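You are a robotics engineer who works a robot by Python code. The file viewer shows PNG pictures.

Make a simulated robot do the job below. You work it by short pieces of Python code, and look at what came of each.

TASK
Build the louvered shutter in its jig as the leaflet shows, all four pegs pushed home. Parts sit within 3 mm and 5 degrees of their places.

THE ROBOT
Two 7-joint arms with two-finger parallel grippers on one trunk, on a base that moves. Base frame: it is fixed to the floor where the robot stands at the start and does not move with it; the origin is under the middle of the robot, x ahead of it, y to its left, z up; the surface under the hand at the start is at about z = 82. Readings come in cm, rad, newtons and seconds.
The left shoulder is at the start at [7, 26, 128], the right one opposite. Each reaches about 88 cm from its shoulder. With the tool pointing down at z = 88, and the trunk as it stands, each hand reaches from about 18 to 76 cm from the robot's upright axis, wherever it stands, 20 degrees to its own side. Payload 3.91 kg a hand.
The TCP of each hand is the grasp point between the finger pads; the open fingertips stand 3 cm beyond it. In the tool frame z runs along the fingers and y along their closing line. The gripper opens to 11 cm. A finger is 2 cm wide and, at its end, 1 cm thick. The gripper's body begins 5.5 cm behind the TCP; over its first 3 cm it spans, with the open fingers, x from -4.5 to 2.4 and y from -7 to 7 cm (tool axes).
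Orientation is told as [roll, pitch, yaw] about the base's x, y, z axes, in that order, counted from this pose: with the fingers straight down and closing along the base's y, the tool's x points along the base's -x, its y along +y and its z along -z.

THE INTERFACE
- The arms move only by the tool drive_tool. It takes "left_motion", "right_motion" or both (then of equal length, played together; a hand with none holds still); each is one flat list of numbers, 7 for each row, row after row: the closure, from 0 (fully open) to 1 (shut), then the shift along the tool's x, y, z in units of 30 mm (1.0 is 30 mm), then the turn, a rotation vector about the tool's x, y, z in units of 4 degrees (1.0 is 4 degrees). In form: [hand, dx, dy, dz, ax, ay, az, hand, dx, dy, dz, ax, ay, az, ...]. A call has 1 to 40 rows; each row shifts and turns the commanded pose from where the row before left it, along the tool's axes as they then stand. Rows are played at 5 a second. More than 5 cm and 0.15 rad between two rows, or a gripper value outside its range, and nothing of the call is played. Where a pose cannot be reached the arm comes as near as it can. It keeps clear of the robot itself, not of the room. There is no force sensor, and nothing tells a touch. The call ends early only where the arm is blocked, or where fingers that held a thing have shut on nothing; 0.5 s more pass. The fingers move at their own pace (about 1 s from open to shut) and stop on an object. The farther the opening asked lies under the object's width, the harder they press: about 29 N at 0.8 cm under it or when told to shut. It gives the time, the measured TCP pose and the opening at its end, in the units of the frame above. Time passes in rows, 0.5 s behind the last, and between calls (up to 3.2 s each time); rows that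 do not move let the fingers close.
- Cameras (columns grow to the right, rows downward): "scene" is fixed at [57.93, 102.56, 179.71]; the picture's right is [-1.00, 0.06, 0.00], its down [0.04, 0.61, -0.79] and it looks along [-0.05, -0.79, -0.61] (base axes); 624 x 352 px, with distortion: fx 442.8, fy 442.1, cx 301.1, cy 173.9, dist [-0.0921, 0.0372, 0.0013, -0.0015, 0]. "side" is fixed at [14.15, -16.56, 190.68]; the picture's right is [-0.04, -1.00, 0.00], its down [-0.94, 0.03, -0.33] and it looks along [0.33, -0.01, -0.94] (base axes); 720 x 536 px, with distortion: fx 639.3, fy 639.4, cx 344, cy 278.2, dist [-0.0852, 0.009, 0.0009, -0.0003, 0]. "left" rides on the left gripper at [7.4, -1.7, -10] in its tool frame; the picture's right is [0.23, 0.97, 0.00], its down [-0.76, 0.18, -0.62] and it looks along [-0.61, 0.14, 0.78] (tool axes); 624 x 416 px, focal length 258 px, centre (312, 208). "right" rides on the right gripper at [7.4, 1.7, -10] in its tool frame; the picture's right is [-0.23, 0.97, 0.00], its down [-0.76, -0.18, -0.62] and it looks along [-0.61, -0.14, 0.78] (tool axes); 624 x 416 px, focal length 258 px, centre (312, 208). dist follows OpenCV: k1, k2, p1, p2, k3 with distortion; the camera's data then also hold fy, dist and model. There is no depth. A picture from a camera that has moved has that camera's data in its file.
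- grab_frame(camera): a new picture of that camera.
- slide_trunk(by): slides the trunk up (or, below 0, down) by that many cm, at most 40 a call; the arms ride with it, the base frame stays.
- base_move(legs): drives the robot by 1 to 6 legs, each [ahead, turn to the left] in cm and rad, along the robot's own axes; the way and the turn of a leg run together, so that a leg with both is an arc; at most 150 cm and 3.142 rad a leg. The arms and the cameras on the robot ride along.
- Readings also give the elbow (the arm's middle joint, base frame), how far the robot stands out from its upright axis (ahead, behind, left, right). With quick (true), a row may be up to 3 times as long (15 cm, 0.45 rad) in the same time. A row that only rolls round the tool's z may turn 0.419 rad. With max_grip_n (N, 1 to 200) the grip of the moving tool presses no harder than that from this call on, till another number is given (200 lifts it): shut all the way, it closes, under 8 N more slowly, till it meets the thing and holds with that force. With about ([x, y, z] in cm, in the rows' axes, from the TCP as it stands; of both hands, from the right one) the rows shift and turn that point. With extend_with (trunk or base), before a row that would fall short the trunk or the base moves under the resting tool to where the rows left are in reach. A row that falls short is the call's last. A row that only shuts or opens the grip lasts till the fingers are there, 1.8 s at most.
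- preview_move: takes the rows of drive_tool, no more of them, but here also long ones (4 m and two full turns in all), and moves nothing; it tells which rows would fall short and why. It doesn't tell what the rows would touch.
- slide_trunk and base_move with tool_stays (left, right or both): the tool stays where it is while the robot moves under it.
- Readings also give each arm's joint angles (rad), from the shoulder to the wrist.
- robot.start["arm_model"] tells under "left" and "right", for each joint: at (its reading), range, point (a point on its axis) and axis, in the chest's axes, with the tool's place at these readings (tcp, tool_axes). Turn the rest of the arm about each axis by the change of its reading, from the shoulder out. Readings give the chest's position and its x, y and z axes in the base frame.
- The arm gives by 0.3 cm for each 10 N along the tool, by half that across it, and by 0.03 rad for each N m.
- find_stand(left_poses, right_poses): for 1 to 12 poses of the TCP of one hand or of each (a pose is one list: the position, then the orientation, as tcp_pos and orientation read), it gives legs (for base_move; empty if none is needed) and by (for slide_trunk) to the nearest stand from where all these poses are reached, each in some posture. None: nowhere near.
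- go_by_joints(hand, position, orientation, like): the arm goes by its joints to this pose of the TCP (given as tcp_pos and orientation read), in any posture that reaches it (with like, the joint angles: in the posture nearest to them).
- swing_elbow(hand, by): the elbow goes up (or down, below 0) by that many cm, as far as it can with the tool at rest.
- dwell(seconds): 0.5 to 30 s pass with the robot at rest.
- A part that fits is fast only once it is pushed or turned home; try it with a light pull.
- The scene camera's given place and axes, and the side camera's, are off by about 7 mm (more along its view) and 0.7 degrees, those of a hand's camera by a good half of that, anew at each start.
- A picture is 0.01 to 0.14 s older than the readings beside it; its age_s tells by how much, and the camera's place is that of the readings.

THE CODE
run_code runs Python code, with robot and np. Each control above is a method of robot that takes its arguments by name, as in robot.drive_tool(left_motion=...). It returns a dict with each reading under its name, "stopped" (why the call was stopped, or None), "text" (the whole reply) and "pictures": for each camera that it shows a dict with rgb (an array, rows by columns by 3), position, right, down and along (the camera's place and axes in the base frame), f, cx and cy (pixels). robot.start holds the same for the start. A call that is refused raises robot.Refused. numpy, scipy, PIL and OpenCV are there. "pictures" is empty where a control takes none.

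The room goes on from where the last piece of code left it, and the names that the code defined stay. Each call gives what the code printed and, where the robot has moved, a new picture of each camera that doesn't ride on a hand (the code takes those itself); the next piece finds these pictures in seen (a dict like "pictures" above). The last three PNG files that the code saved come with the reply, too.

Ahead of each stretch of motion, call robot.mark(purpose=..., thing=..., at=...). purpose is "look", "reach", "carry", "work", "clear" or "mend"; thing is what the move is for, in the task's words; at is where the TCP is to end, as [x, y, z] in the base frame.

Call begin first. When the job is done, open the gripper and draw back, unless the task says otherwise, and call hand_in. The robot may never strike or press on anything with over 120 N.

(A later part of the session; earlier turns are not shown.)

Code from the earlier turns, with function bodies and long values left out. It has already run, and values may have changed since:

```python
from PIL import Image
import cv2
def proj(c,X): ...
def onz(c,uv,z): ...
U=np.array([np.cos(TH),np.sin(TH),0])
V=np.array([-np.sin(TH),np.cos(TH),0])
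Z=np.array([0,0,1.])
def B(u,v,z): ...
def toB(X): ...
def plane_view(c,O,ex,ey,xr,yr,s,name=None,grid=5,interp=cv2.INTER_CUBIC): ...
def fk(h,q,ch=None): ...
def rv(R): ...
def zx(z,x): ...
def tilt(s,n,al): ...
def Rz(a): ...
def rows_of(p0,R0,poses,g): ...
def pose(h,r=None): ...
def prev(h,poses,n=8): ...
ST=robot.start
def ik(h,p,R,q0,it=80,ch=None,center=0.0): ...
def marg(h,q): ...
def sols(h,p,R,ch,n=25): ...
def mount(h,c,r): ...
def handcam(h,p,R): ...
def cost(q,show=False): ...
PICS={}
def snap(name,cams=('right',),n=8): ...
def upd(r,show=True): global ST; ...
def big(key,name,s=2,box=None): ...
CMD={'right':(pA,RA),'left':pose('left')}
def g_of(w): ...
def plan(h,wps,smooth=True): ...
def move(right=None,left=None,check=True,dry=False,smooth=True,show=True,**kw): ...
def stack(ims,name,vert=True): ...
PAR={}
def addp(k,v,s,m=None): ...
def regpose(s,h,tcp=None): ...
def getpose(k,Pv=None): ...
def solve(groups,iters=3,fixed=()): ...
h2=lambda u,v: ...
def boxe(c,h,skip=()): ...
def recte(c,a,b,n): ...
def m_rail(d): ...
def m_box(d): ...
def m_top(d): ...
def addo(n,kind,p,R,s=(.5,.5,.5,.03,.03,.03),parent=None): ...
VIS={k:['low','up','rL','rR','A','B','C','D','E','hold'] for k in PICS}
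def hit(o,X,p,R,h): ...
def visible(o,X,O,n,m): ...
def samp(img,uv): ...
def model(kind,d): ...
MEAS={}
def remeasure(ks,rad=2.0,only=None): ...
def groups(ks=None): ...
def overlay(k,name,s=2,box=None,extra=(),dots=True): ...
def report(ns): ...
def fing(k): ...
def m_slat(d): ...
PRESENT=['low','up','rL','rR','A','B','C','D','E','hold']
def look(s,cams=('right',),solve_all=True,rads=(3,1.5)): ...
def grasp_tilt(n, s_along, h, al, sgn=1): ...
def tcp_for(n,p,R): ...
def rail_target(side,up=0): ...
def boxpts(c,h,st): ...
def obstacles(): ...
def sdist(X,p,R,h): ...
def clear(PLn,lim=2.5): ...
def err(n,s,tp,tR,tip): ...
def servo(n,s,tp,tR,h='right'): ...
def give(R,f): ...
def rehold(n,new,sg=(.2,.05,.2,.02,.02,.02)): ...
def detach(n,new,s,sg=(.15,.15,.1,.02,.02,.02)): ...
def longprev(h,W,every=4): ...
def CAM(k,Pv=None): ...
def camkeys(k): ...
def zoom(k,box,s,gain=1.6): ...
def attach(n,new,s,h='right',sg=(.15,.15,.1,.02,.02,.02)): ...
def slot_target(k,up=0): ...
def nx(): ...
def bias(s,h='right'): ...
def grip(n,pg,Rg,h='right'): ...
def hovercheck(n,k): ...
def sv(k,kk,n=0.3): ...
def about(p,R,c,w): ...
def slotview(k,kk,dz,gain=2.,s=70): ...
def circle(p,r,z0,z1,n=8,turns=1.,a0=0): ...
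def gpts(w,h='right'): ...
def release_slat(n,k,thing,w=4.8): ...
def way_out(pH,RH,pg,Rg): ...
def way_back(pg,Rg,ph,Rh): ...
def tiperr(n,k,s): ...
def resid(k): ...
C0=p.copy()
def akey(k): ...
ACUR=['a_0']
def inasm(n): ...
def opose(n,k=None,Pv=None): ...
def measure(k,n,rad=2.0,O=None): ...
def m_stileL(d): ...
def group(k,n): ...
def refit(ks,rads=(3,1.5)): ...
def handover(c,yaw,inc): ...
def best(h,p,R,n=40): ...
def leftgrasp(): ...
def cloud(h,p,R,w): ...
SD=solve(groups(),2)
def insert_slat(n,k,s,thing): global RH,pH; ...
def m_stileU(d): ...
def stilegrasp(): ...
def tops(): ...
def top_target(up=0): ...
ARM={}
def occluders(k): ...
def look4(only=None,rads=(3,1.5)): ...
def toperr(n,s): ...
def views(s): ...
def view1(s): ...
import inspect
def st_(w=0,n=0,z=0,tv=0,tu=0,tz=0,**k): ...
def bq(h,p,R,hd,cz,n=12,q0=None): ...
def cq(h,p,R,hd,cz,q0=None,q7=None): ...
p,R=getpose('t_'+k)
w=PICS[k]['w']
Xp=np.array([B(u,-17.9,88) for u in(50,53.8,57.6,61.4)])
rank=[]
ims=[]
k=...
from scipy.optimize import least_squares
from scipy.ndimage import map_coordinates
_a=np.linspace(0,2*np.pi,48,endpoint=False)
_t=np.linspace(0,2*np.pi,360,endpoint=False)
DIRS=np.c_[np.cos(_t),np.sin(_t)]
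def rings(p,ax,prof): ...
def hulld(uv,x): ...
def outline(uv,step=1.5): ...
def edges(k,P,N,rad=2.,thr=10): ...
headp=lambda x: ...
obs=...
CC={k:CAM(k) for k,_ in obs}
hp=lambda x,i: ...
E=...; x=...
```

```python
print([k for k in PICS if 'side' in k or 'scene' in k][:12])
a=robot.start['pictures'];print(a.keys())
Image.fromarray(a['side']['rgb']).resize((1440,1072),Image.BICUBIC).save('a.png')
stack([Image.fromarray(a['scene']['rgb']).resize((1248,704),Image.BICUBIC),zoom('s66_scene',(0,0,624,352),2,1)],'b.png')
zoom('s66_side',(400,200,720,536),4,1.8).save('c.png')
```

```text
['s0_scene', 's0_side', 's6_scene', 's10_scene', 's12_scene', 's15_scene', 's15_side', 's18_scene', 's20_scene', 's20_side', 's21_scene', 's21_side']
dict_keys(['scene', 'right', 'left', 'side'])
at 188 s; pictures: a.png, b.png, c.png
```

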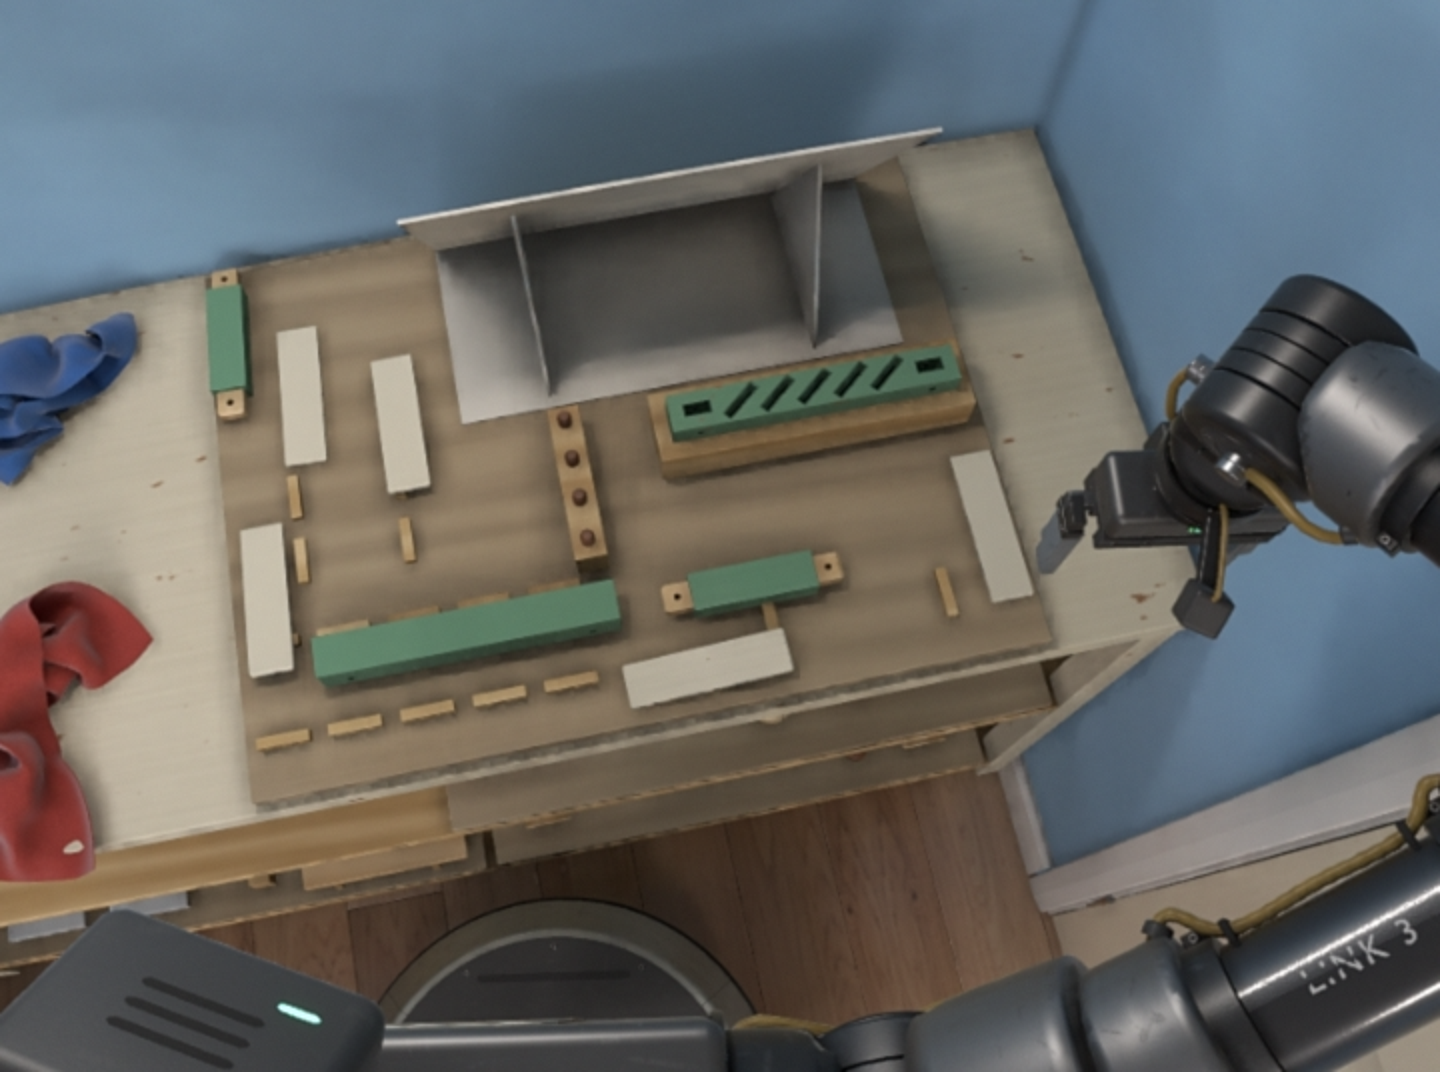

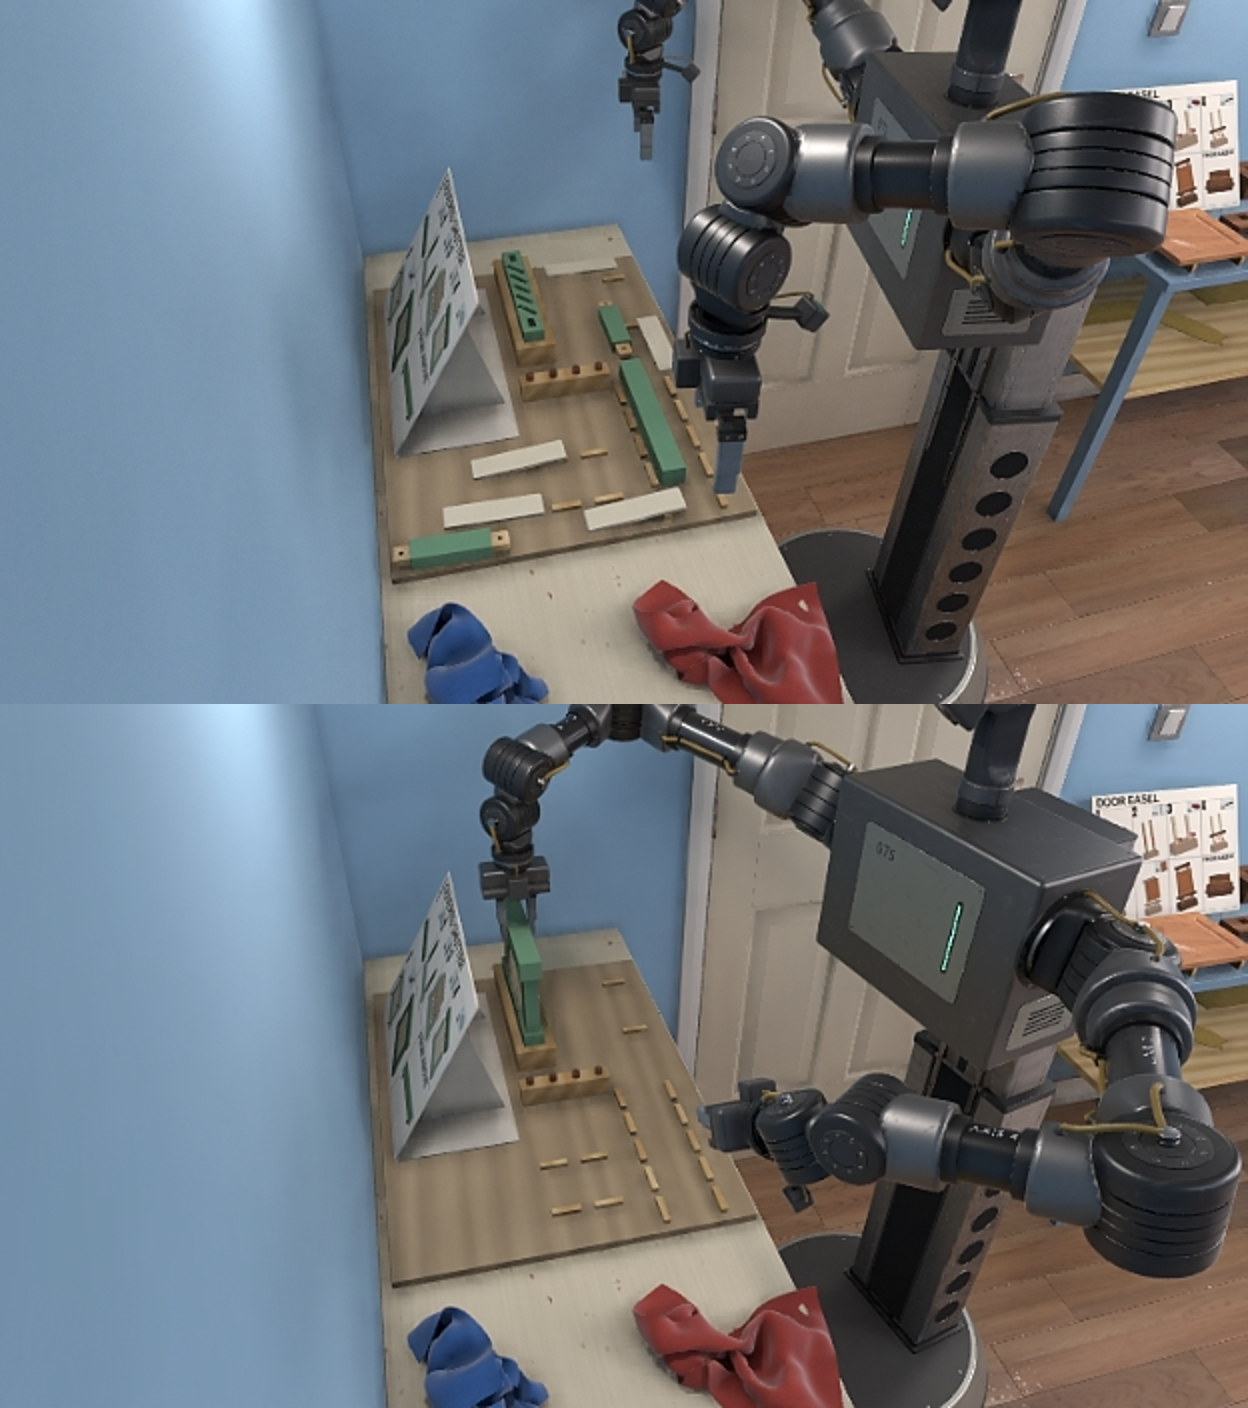

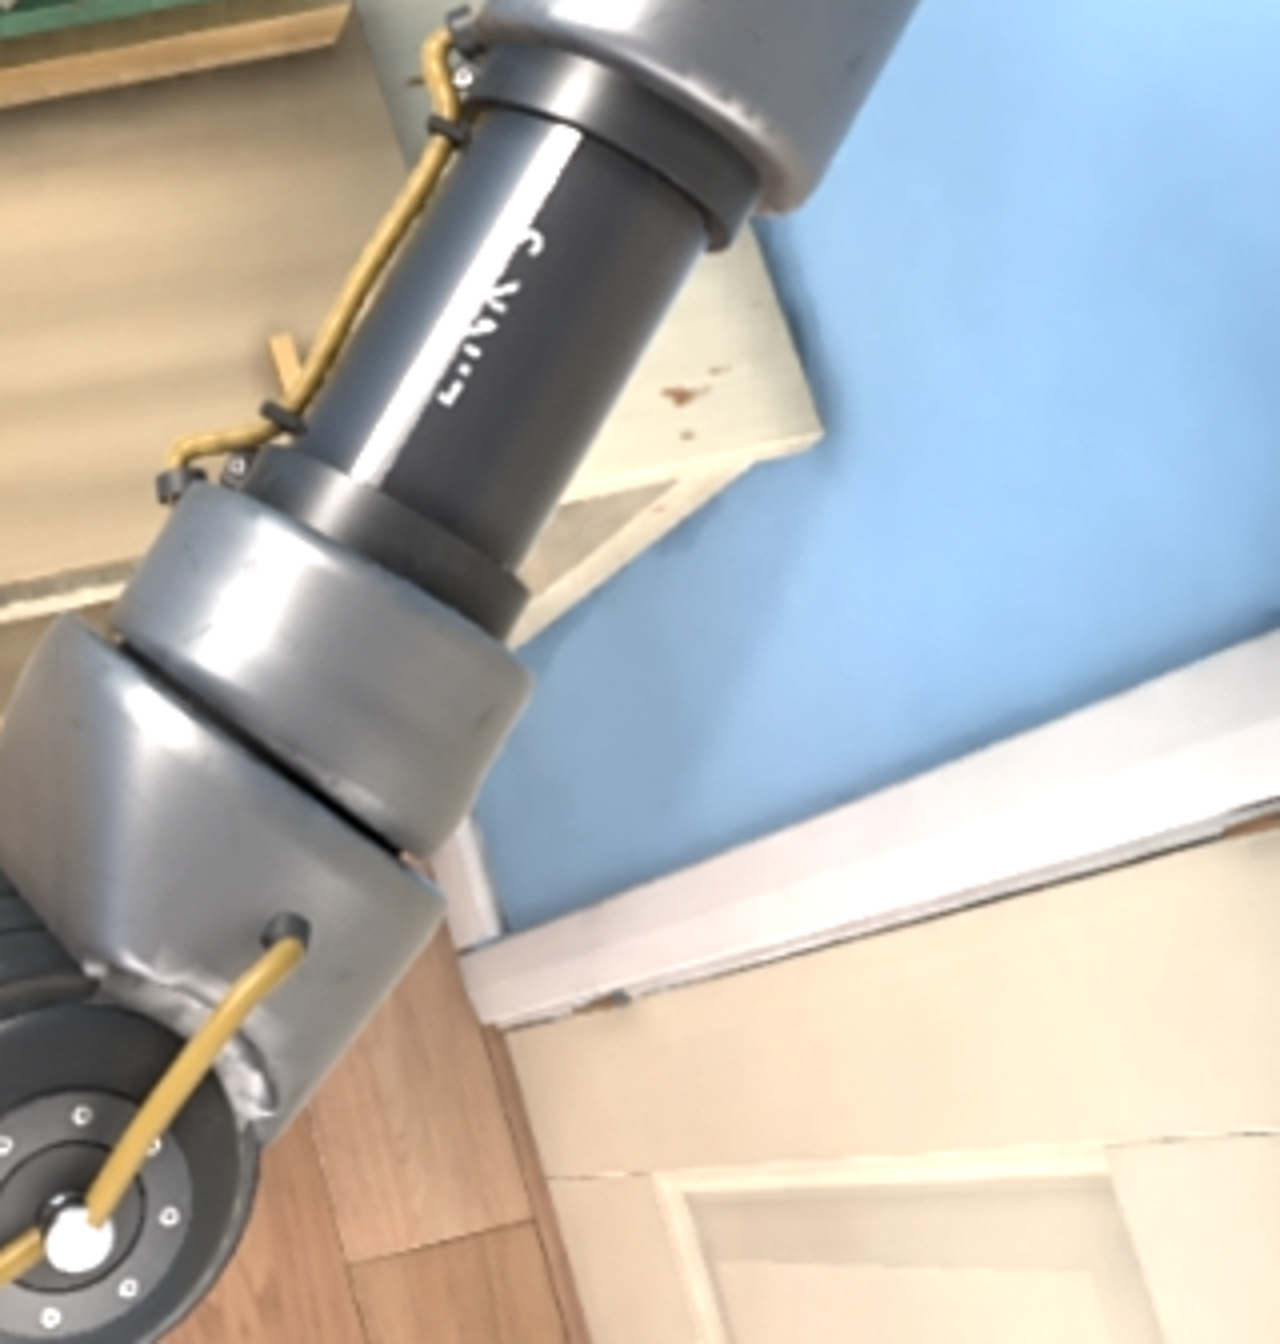

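```python
c=CAM('s66_side')
for q in[(460,955),(480,1022),(512,1040),(592,1340),(440,900)]: print(toB(onz(c,np.array([400+q[0]/4,200+q[1]/4]),0)).round(1))
print(toB(onz(c,np.array([400+822/4,200+432/4]),82.3)).round(1))
print([l for l in robot.start['text'].split('\n') if 'stands out' in l or 'elbow' in l] if 'text' in robot.start else robot.start.keys())
def fam(h,p,R,hd,cz=127.6,n=60):
    Rb=Rz(hd);ch=np.array([0,0,cz]);S=[q for q in sols(h,Rb.T@p,Rb.T@R,ch,n) if q[1]<1.57]
    E=[toB(Rb@fk(h,q,ch)[2][3]) for q in S];o=np.argsort([e[2] for e in E]);last=None
    for i in o:
        if last is None or np.linalg.norm(S[i]-last)>.25: print('   ',S[i].round(2),'m%.2f'%marg(h,S[i]),E[i].round(0));last=S[i]
for hd in(-.2,):
  for z in(89.5,103):
    for u in(49,):
        print(hd,z,u);fam('right',B(u,-50.3,z),tilt(U,Z,75),hd)
```

```text
[ 18.  -71.1   0. ]
[ 13.  -71.2   0. ]
[ 11.3 -73.1   0. ]
[ -9.9 -72.8   0. ]
[ 22.1 -70.7   0. ]
[ 33.4 -70.9  82.3]
['left_elbow: [21.57, 51.12, 152.34]', 'right_elbow: [20.34, -56.21, 146.17]', 'stands out: [49.0, 28.4, 59.6, 64.9]']
-0.2 89.5 49
    [ 0.23  0.07  0.39  1.54 -0.81 -0.42 -3.  ] m0.00 [  6. -35.  92.]
    [ 0.18  0.3   0.06  1.57 -0.55 -0.3  -2.78] m0.22 [  2. -41.  93.]
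    [ 0.38 -0.18  0.86  1.48 -1.12 -0.65  3.  ] m0.00 [ 14. -28.  93.]
    [ 0.19  0.41 -0.11  1.58 -0.42 -0.26 -2.68] m0.33 [  1. -44.  94.]
    [ 0.42 -0.21  0.94  1.47 -1.16 -0.69  2.96] m0.04 [ 15. -28.  94.]
    [ 0.2   0.47 -0.22  1.59 -0.33 -0.24 -2.61] m0.39 [  0. -46.  95.]
    [ 0.48 -0.25  1.07  1.46 -1.22 -0.76  2.89] m0.11 [ 17. -27.  95.]
    [ 0.25  0.6  -0.45  1.59 -0.16 -0.22 -2.47] m0.53 [ -0. -50.  97.]
    [ 0.63 -0.33  1.38  1.43 -1.35 -0.93  2.73] m0.08 [ 21. -26.  98.]
    [ 0.6   0.85 -1.21  1.59  0.3  -0.24 -2.13] m0.88 [  3. -57. 106.]
    [ 0.83  0.87 -1.6   1.58  0.48 -0.28 -1.98] m0.94 [  6. -59. 109.]
    [ 1.18 -0.31  2.39  1.45 -1.27 -1.53  1.88] m0.09 [ 31. -30. 111.]
    [ 1.    0.85 -1.91  1.56  0.62 -0.33 -1.86] m0.66 [  8. -60. 112.]
    [ 1.14  0.81 -2.17  1.55  0.74 -0.38 -1.77] m0.40 [ 11. -60. 114.]
    [ 1.31 -0.37  2.28  1.59 -0.09 -1.57  0.86] m0.03 [ 33. -28. 116.]
-0.2 103 49
    [ 0.39  0.06  0.5   1.83 -1.16 -0.72 -2.61] m0.30 [ 12. -36.  94.]
    [ 0.34  0.23  0.29  1.85 -0.97 -0.64 -2.51] m0.49 [  8. -41.  94.]
    [ 0.31  0.35  0.13  1.87 -0.82 -0.59 -2.43] m0.57 [  5. -44.  95.]
    [ 0.55 -0.15  0.85  1.79 -1.46 -0.88 -2.75] m0.00 [ 18. -31.  96.]
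    [ 0.34  0.62 -0.21  1.89 -0.51 -0.52 -2.26] m0.63 [  2. -52.  99.]
    [ 0.39  0.74 -0.39  1.89 -0.37 -0.5  -2.19] m0.62 [  1. -55. 102.]
    [ 0.53  0.89 -0.71  1.9  -0.16 -0.48 -2.07] m0.62 [  1. -58. 107.]
    [ 0.68  0.97 -0.98  1.9  -0.02 -0.47 -2.  ] m0.61 [  1. -60. 110.]
    [ 0.84  1.02 -1.22  1.9   0.09 -0.47 -1.94] m0.62 [  2. -62. 113.]
    [ 0.98  1.04 -1.44  1.9   0.18 -0.48 -1.89] m0.62 [  3. -62. 116.]
    [ 1.28  1.02 -1.87  1.89  0.36 -0.49 -1.79] m0.62 [  6. -63. 120.]
    [ 1.43  0.99 -2.12  1.89  0.46 -0.51 -1.73] m0.45 [  7. -63. 123.]
    [ 1.54 -0.4   2.42  1.85 -1.01 -1.72  1.7 ] m0.00 [ 35. -28. 124.]
    [ 1.62  0.9  -2.44  1.88  0.62 -0.54 -1.65] m0.12 [ 10. -62. 126.]
at 188 s; pictures: none, as the robot has not moved
```

```python
AL=15;RP=tilt(-U,Z,-AL);RI=tilt(U,Z,90-AL)
PEG=[B(u,-17.872,87.12) for u in(50.037,53.845,57.649,61.44)]
def peggrip(i,dl=1.1,gap=.12): return PEG[i]+gap*Z-dl*U-RP@np.array([1,0,3.])
pg=peggrip(3);print(toB(pg))
pc=CMD['right'][0];DT=-.585
WL=[dict(n=6),dict(p=Rz(-DT)@B(56,3,109),R=Rz(-DT)@CMD['left'][1],v=1.3,a=.06)]
WR=[dict(p=pc+.4*Z,g=g_of(5.6),n=3),dict(p=pc+5.5*Z,v=2),dict(p=B(59.3,-22,110),R=tilt(-U,Z,-8)@Rz(.35),g=g_of(3.4),a=.14),dict(p=B(toB(pg)[0],-18.2,106),R=RP),dict(p=pg+6*Z,v=3)]
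print(toB(WR[2]['R'][:,0]))
PL=move(right=WR,left=WL,dry=True)
detach('uph5','ups','s66',(.03,.03,.03,.003,.003,.003)); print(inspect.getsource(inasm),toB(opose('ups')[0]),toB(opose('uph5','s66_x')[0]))
clear(PL)
```

```text
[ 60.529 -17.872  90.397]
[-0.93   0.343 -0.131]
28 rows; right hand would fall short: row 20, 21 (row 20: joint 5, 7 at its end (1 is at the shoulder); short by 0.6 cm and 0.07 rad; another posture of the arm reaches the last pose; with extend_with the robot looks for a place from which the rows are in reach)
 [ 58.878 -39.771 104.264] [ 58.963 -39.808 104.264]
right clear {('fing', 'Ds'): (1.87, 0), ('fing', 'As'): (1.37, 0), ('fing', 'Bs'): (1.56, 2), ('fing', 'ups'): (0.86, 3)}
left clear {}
at 188 s; pictures: scene, side
```

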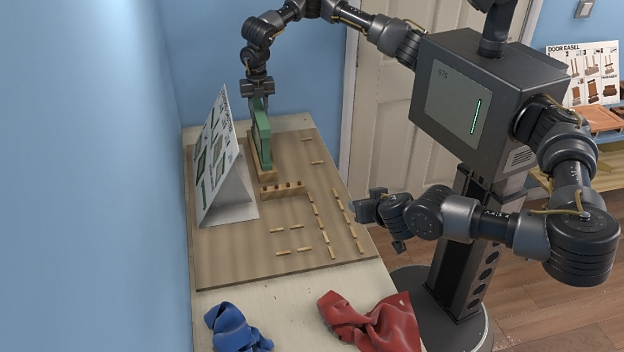

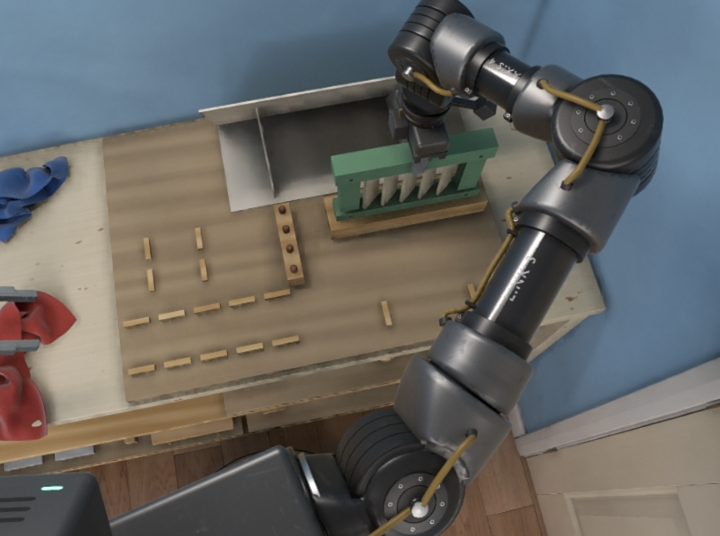

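```python
p,R=opose('uph5','s66_x');a=PAR[akey('s66')];D=Rz(a[2]);ACUR[0]=akey('s66')
addo('ups','stileU',C0+D.T@(p-C0-a[0]*U-a[1]*V),D.T@R,(.06,.06,.04,.004,.004,.003));print(toB(opose('ups')[0]))
WR[2]['R']=Rz(.5)@tilt(-U,Z,-5);print(toB(WR[2]['R'][:,0]))
WR=[WR[0],WR[1],WR[2],dict(p=B(toB(pg)[0],-18.2,106),R=Rz(.25)@tilt(-U,Z,-10)),dict(p=pg+6*Z,R=RP,v=3)]
PL=move(right=WR,left=WL,dry=True);clear(PL,4)
```

```text
[ 58.963 -39.808 104.264]
[-0.874 -0.478 -0.087]
21 rows; every row is in reach
right clear {('fing', 'Ds'): (1.89, 0), ('fing', 'As'): (1.37, 0), ('fing', 'Bs'): (1.54, 2), ('fing', 'ups'): (0.94, 0), ('body', 'leaf'): (3.22, 16), ('fing', 'rLs'): (3.78, 10), ('body', 'ups'): (2.89, 18)}
left clear {}
at 188 s; pictures: scene, side
```

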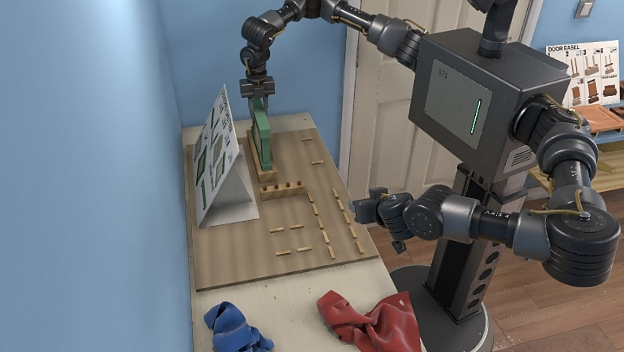

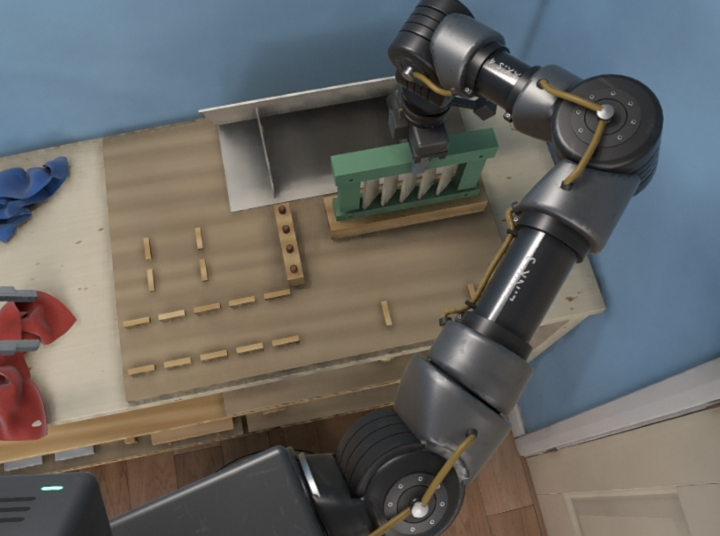

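```python
robot.mark(purpose='clear',thing='top stile',at=(pc+4.5*Z).tolist())
move(right=[dict(p=pc+.33*Z),dict(g=g_of(5.6)),dict(p=pc+1.5*Z),dict(p=pc+4.5*Z)],smooth=False)
robot.mark(purpose='reach',thing='first peg',at=pg.tolist())
WL=WL[1:];WL[0]['v']=1.5;WL[0]['a']=.07
WR=WR[2:]
move(right=WR,left=WL); print(ST['stands out'],ST['robot x, y, heading'])
```

```text
r 4 rows B [ 58.96 -39.95 109.21] dp [-0.08 -0.04  0.22] dR [-0.001 -0.001  0.003] w 5.57 q [ 2.21  1.02 -2.3   1.62 -1.38  0.31  0.73] el [ 37. -50. 139.] ch 127.44 t 190.1
r 15 rows B [ 60.25 -17.68  96.7 ] dp [-0.28  0.19  0.3 ] dR [ 0.    -0.002  0.003] w 3.4 q [ 1.74  0.68 -2.05  1.85 -1.12 -0.23  2.92] el [ 47. -39. 132.] ch 127.64 t 193.7
l 15 rows B [ 44.98  33.43 108.9 ] dp [-0.06  0.01 -0.1 ] dR [-0.002 -0.    -0.004] w 6.02 q [ 1.7   1.13 -1.89  2.05 -0.42  0.22  1.36] el [ 13.  63. 129.] ch 127.64 t 193.7
[58.2, 28.4, 66.6, 55.4] [0.04, -0.01, 0.385]
at 194 s; pictures: scene, side
```

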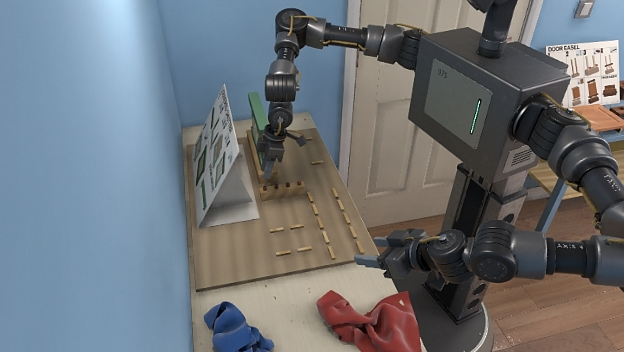

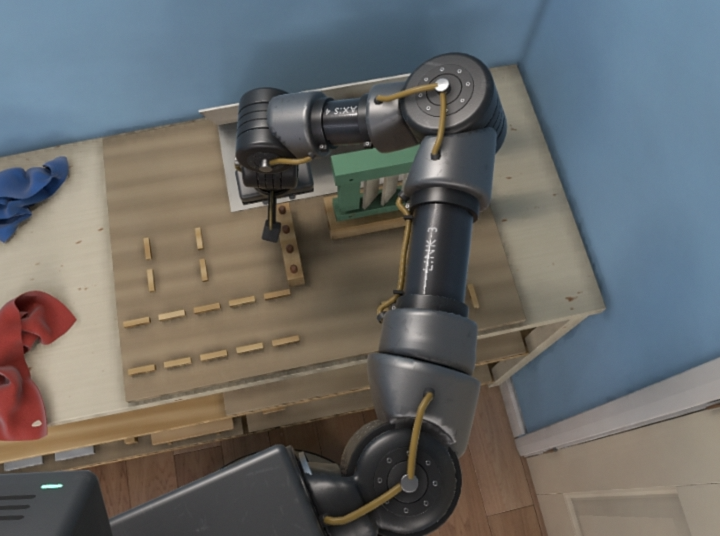

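```python
r=robot.base_move(legs=[[0,DT]],tool_stays='right');upd(r);print(r['text'])
```

```text
r B [ 60.23 -17.68  96.7 ] z [ 0.261  0.    -0.965] x [-0.965  0.003 -0.261] w 3.4 q [1.663, -0.192, -2.026, 1.037, -1.035, 0.105, 2.505] el [ 35. -31. 129.]
l B [ 55.97   3.03 109.06] z [-0.012 -0.828 -0.56 ] x [-0.001  0.56  -0.828] w 6.02 q [1.695, 1.134, -1.868, 2.058, -0.438, 0.225, 1.372] el [ 45.  46. 129.]
t 199.2 stopped None [-0.1, -0.0, 127.31] [0.03, -0.12, -0.198]
time: 199.2
left_tcp_pos: [54.66, 12.42, 109.06]
left_orientation: [-0.013, -0.976, -1.4]
left_gripper_width: 6.02
left_joint angles: [1.695, 1.134, -1.868, 2.058, -0.438, 0.225, 1.372]
left_elbow: [37.02, 52.74, 128.85]
right_tcp_pos: [62.35, -7.28, 96.7]
right_orientation: [0.001, -0.264, 0.166]
right_gripper_width: 3.4
right_joint angles: [1.663, -0.192, -2.026, 1.037, -1.035, 0.105, 2.505]
right_elbow: [39.39, -24.34, 129.26]
trunk travel left (down, up): [-78.3, 15.7]
robot x, y, heading: [0.03, -0.12, -0.198]
stands out: [65.8, 28.4, 66.6, 32.6]
chest position: [-0.1, -0.0, 127.31]
chest axes: [[0.98, -0.199, -0.0002], [0.199, 0.98, -0.0003], [0.0002, 0.0002, 1.0]]
at 199 s; pictures: scene, side
```

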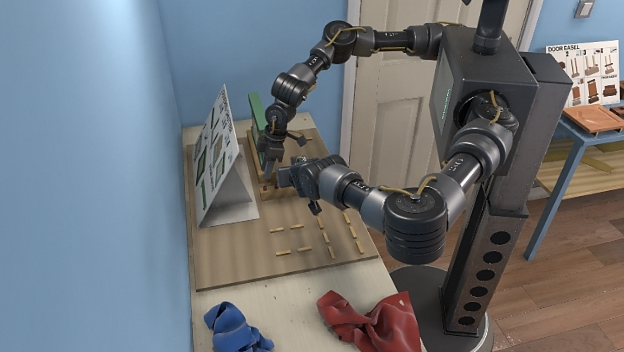

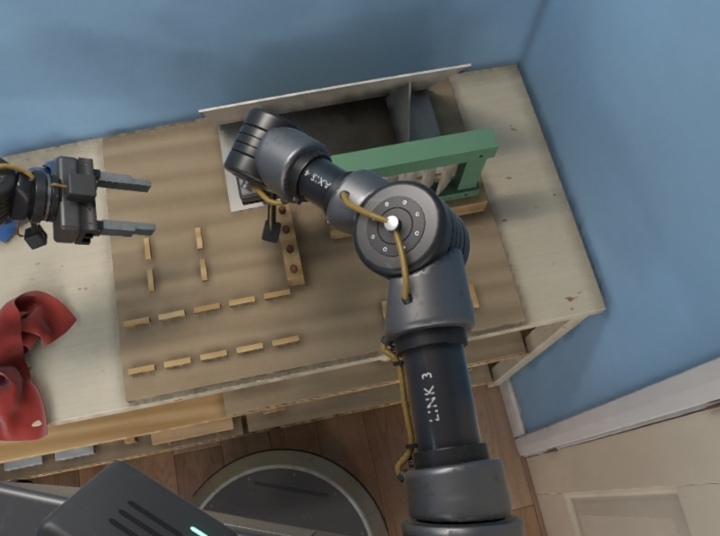

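```python
D=Rz(-.583);CMD['left']=(D@CMD['left'][0],D@CMD['left'][1])
def look2(cams=('right','left'),rads=(4,2,1.5)):
    s=nx();look(s,cams,solve_all=False);ARM[s]=[]
    for h in('right','left'):
        pts=fk(h,np.array(ST[h+'_joint angles']),np.array([0,0,ST['chest position'][2]]))[2]@Rz(ST['robot x, y, heading'][2]).T
        ARM[s]+=[(pts[1],pts[3],6.5),(pts[3],pts[4],6),(pts[4],pts[5],4.5)]
    for rad in rads:
        for c in cams: VIS[s+'_'+c]=list(PRESENT)
        remeasure([s+'_'+c for c in cams],rad)
        for c in cams:
            for n in('Es','Ds','As','Bs','Cs'): MEAS[s+'_'+c,n]=(np.zeros((0,7)),np.zeros((0,3)))
        globals()['SD']=solve(groups(),2)
    for c in cams:resid(s+'_'+c)
    ACUR[0]=akey(s)
    print('true-cmd',toB(bias(s)[0]),toB(rv(bias(s)[1])),'sd',SD['t_'+s+'_right'].round(3),'asm',PAR[akey(s)],SD.get(akey(s)))
    return s
s=look2()
ex=[rings(P,Z,[(.63,0)]) for P in PEG]+[rings(P,Z,[(.38,1.28)]) for P in PEG]
overlay(s+'_right','a.png',2,extra=ex+fing(s+'_right'));overlay(s+'_left',None,2,extra=ex).rotate(180).save('b.png')
```

```text
s67_right {'low': 0.19, 'hold': 0.22, 'rLs': 0.18, 'jig': 0.09}
s67_left {'low': 0.14, 'hold': 0.09, 'rLs': 0.39, 'jig': 0.12}
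true-cmd [-0.192  0.161  0.21 ] [ 0.003 -0.001 -0.003] sd [0.017 0.016 0.019 0.001 0.001 0.001] asm [-0.104  0.056 -0.   ] [0.015 0.012 0.001]
at 199 s; pictures: a.png, b.png
```

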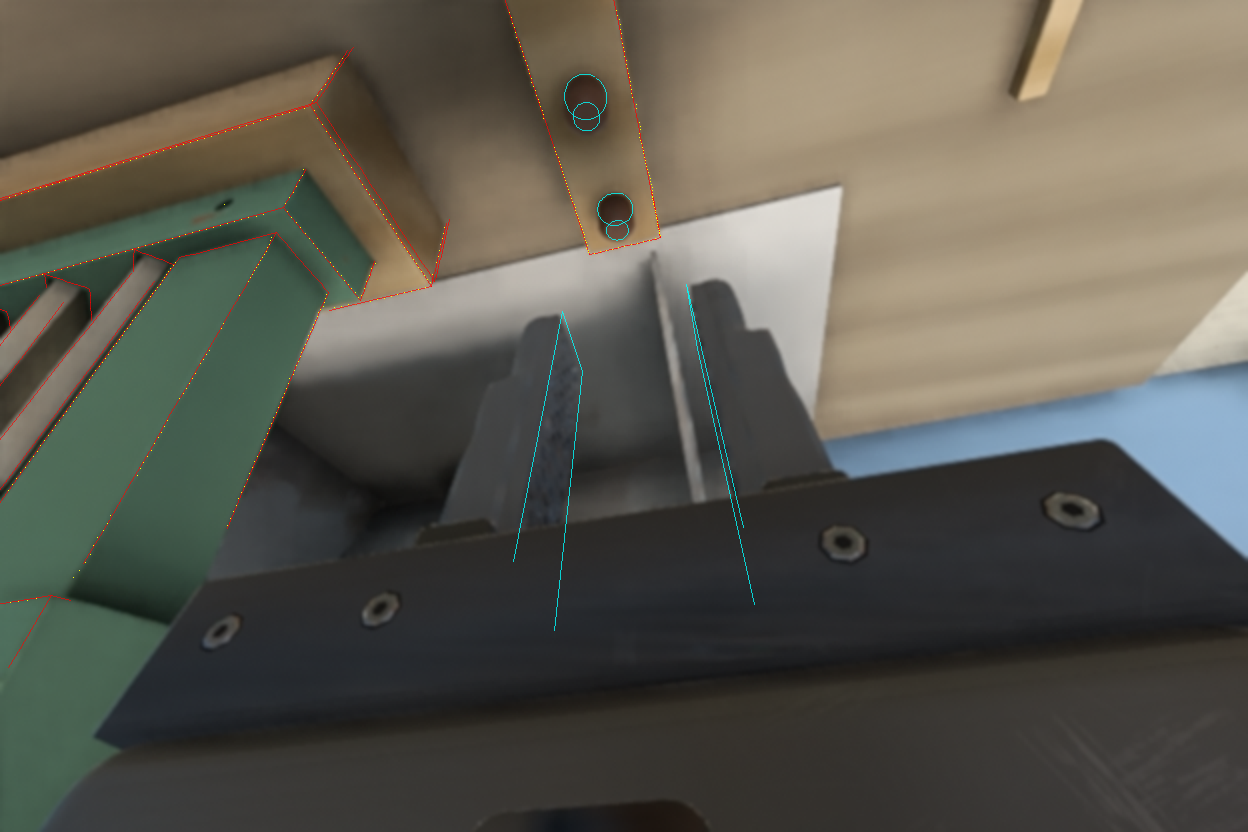

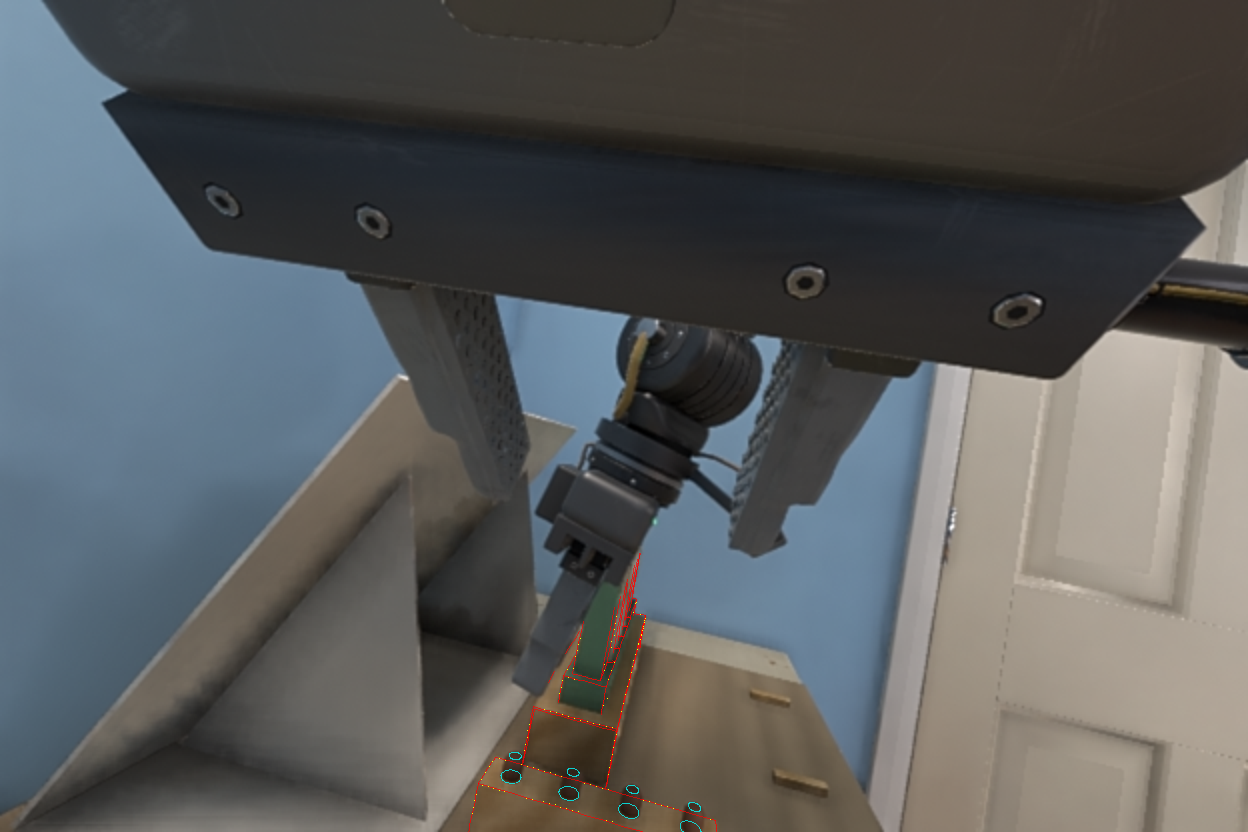

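```python
dp,dR=bias(s);pg=peggrip(3,1.1,.06)-dp;Rg=dR.T@RP
move(right=[dict(p=pg+.6*Z,R=Rg,v=1.8,g=g_of(2.4)),dict(p=pg,v=.5)])
move(right=[dict(g=1.0)],check=False)
s=look2();print(toB(getpose('t_'+s+'_right')[0]-peggrip(3,1.1,.06)))
stack([overlay(s+'_right',None,7,(260,90,380,220),extra=ex+fing(s+'_right')),overlay(s+'_left',None,9,(320,0,410,100),extra=ex+fing(s+'_right')).rotate(180)],'a.png',False)
```

```text
r 7 rows B [ 60.43 -18.07  90.29] dp [-0.29 -0.04  0.16] dR [ 0.004 -0.004 -0.004] w 2.38 q [ 1.52 -0.22 -2.08  0.91 -0.96  0.06  2.44] el [ 35. -29. 125.] ch 127.98 t 201.7
r 1 rows B [ 60.34 -17.98  90.39] dp [-0.38  0.05  0.26] dR [ 0.006 -0.004 -0.004] w 1.15 q [ 1.52 -0.22 -2.08  0.91 -0.96  0.06  2.43] el [ 35. -29. 125.] ch 127.98 t 202.4
s68_right {'low': 0.2, 'hold': 0.2, 'rLs': 0.16, 'jig': 0.14}
s68_left {'hold': 0.14, 'jig': 0.09}
true-cmd [-0.206  0.086  0.205] [ 0.007 -0.003 -0.004] sd [0.015 0.013 0.015 0.001 0.001 0.001] asm [-0.116  0.052 -0.001] [0.018 0.012 0.002]
[-0.014 -0.075 -0.005]
at 202 s; pictures: scene, side, a.png
```

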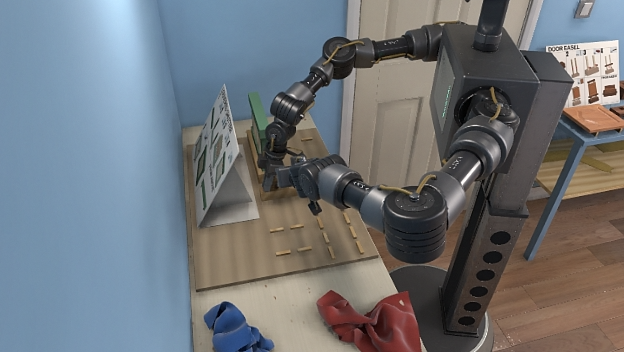

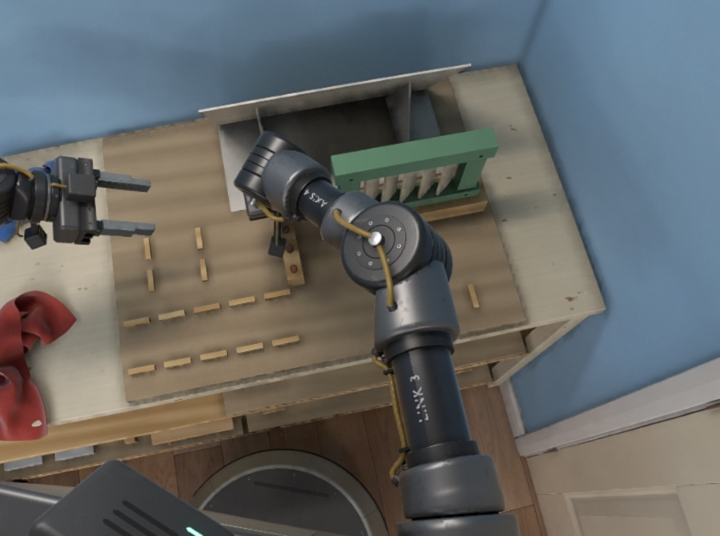

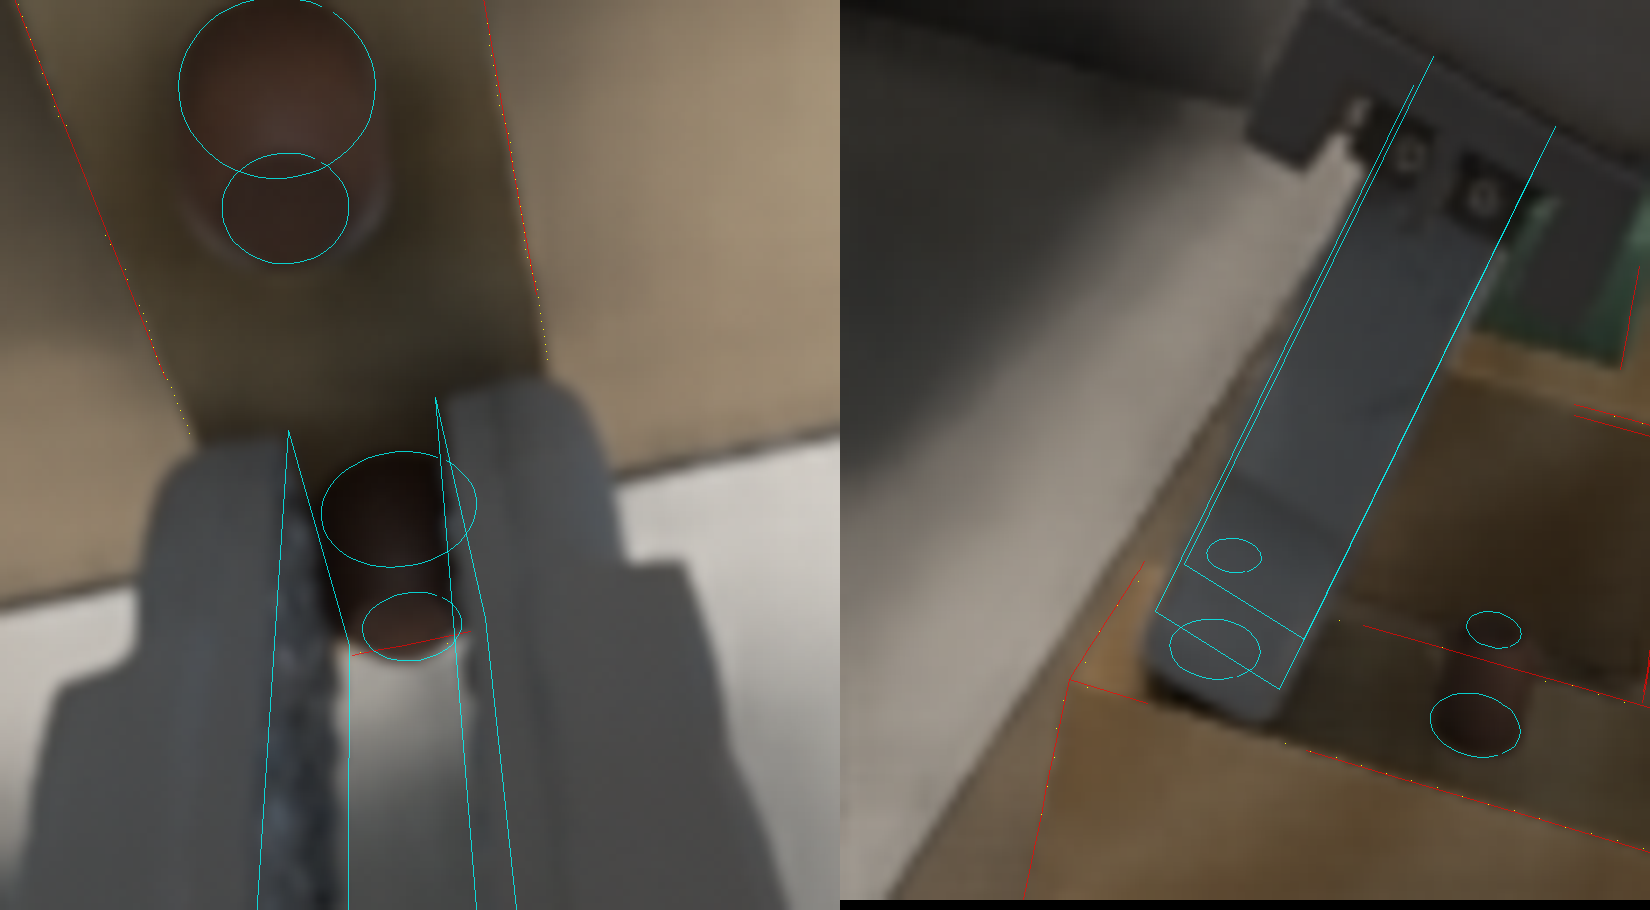

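```python
def hole(side,upper):
    if upper:
        p,R=opose('ups');d=PAR['d_stileU'];return p+R@np.array([-d[0]/2,side*10.5,-d[2]+1.2])
    p,R=opose('low');d=PAR['d_stileL'];return p+R@np.array([-d[0]/2,side*10.51,-1.205])
print([toB(hole(a,b)).round(2) for b in(0,1) for a in(1,-1)])
pt,Rt=getpose('t_'+s+'_right');PH=Rt.T@(PEG[3]-pt);PH[1]=0;PA=Rt.T@(-Z);print(PH,PA)
robot.mark(purpose='carry',thing='first peg',at=(hole(1,0)-RI@PH).tolist())
p1=pg+.14*V-.03*U
move(right=[dict(p=p1+.3*Z),dict(p=p1+5.2*Z,v=1.2)],smooth=False)
s=look2()
stack([zoom(s+'_right',(260,80,380,210),7,1.5),zoom(s+'_left',(320,0,410,100),9,1.5).rotate(180)],'a.png',False)
```

```text
[array([ 57.2 , -29.29,  88.68]), array([ 57.16, -50.31,  88.68]), array([ 57.18, -29.3 , 102.13]), array([ 57.17, -50.3 , 102.06])]
[-0.056  0.     3.341] [ 0.261 -0.004  0.965]
r 6 rows B [ 60.25 -17.76  95.54] dp [-0.44  0.14  0.21] dR [ 0.006 -0.004 -0.006] w 1.15 q [ 1.63 -0.2  -2.04  1.01 -1.01  0.09  2.49] el [ 35. -30. 129.] ch 127.96 t 204.1
s69_right {'low': 0.21, 'hold': 0.16, 'rLs': 0.08, 'jig': 0.12}
s69_left {'low': 0.09, 'hold': 0.08, 'rLs': 0.21, 'jig': 0.11}
true-cmd [-0.275  0.052  0.192] [ 0.006 -0.003 -0.006] sd [0.015 0.015 0.017 0.001 0.001 0.001] asm [-0.116  0.05  -0.001] [0.015 0.011 0.001]
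at 204 s; pictures: scene, side, a.png
```

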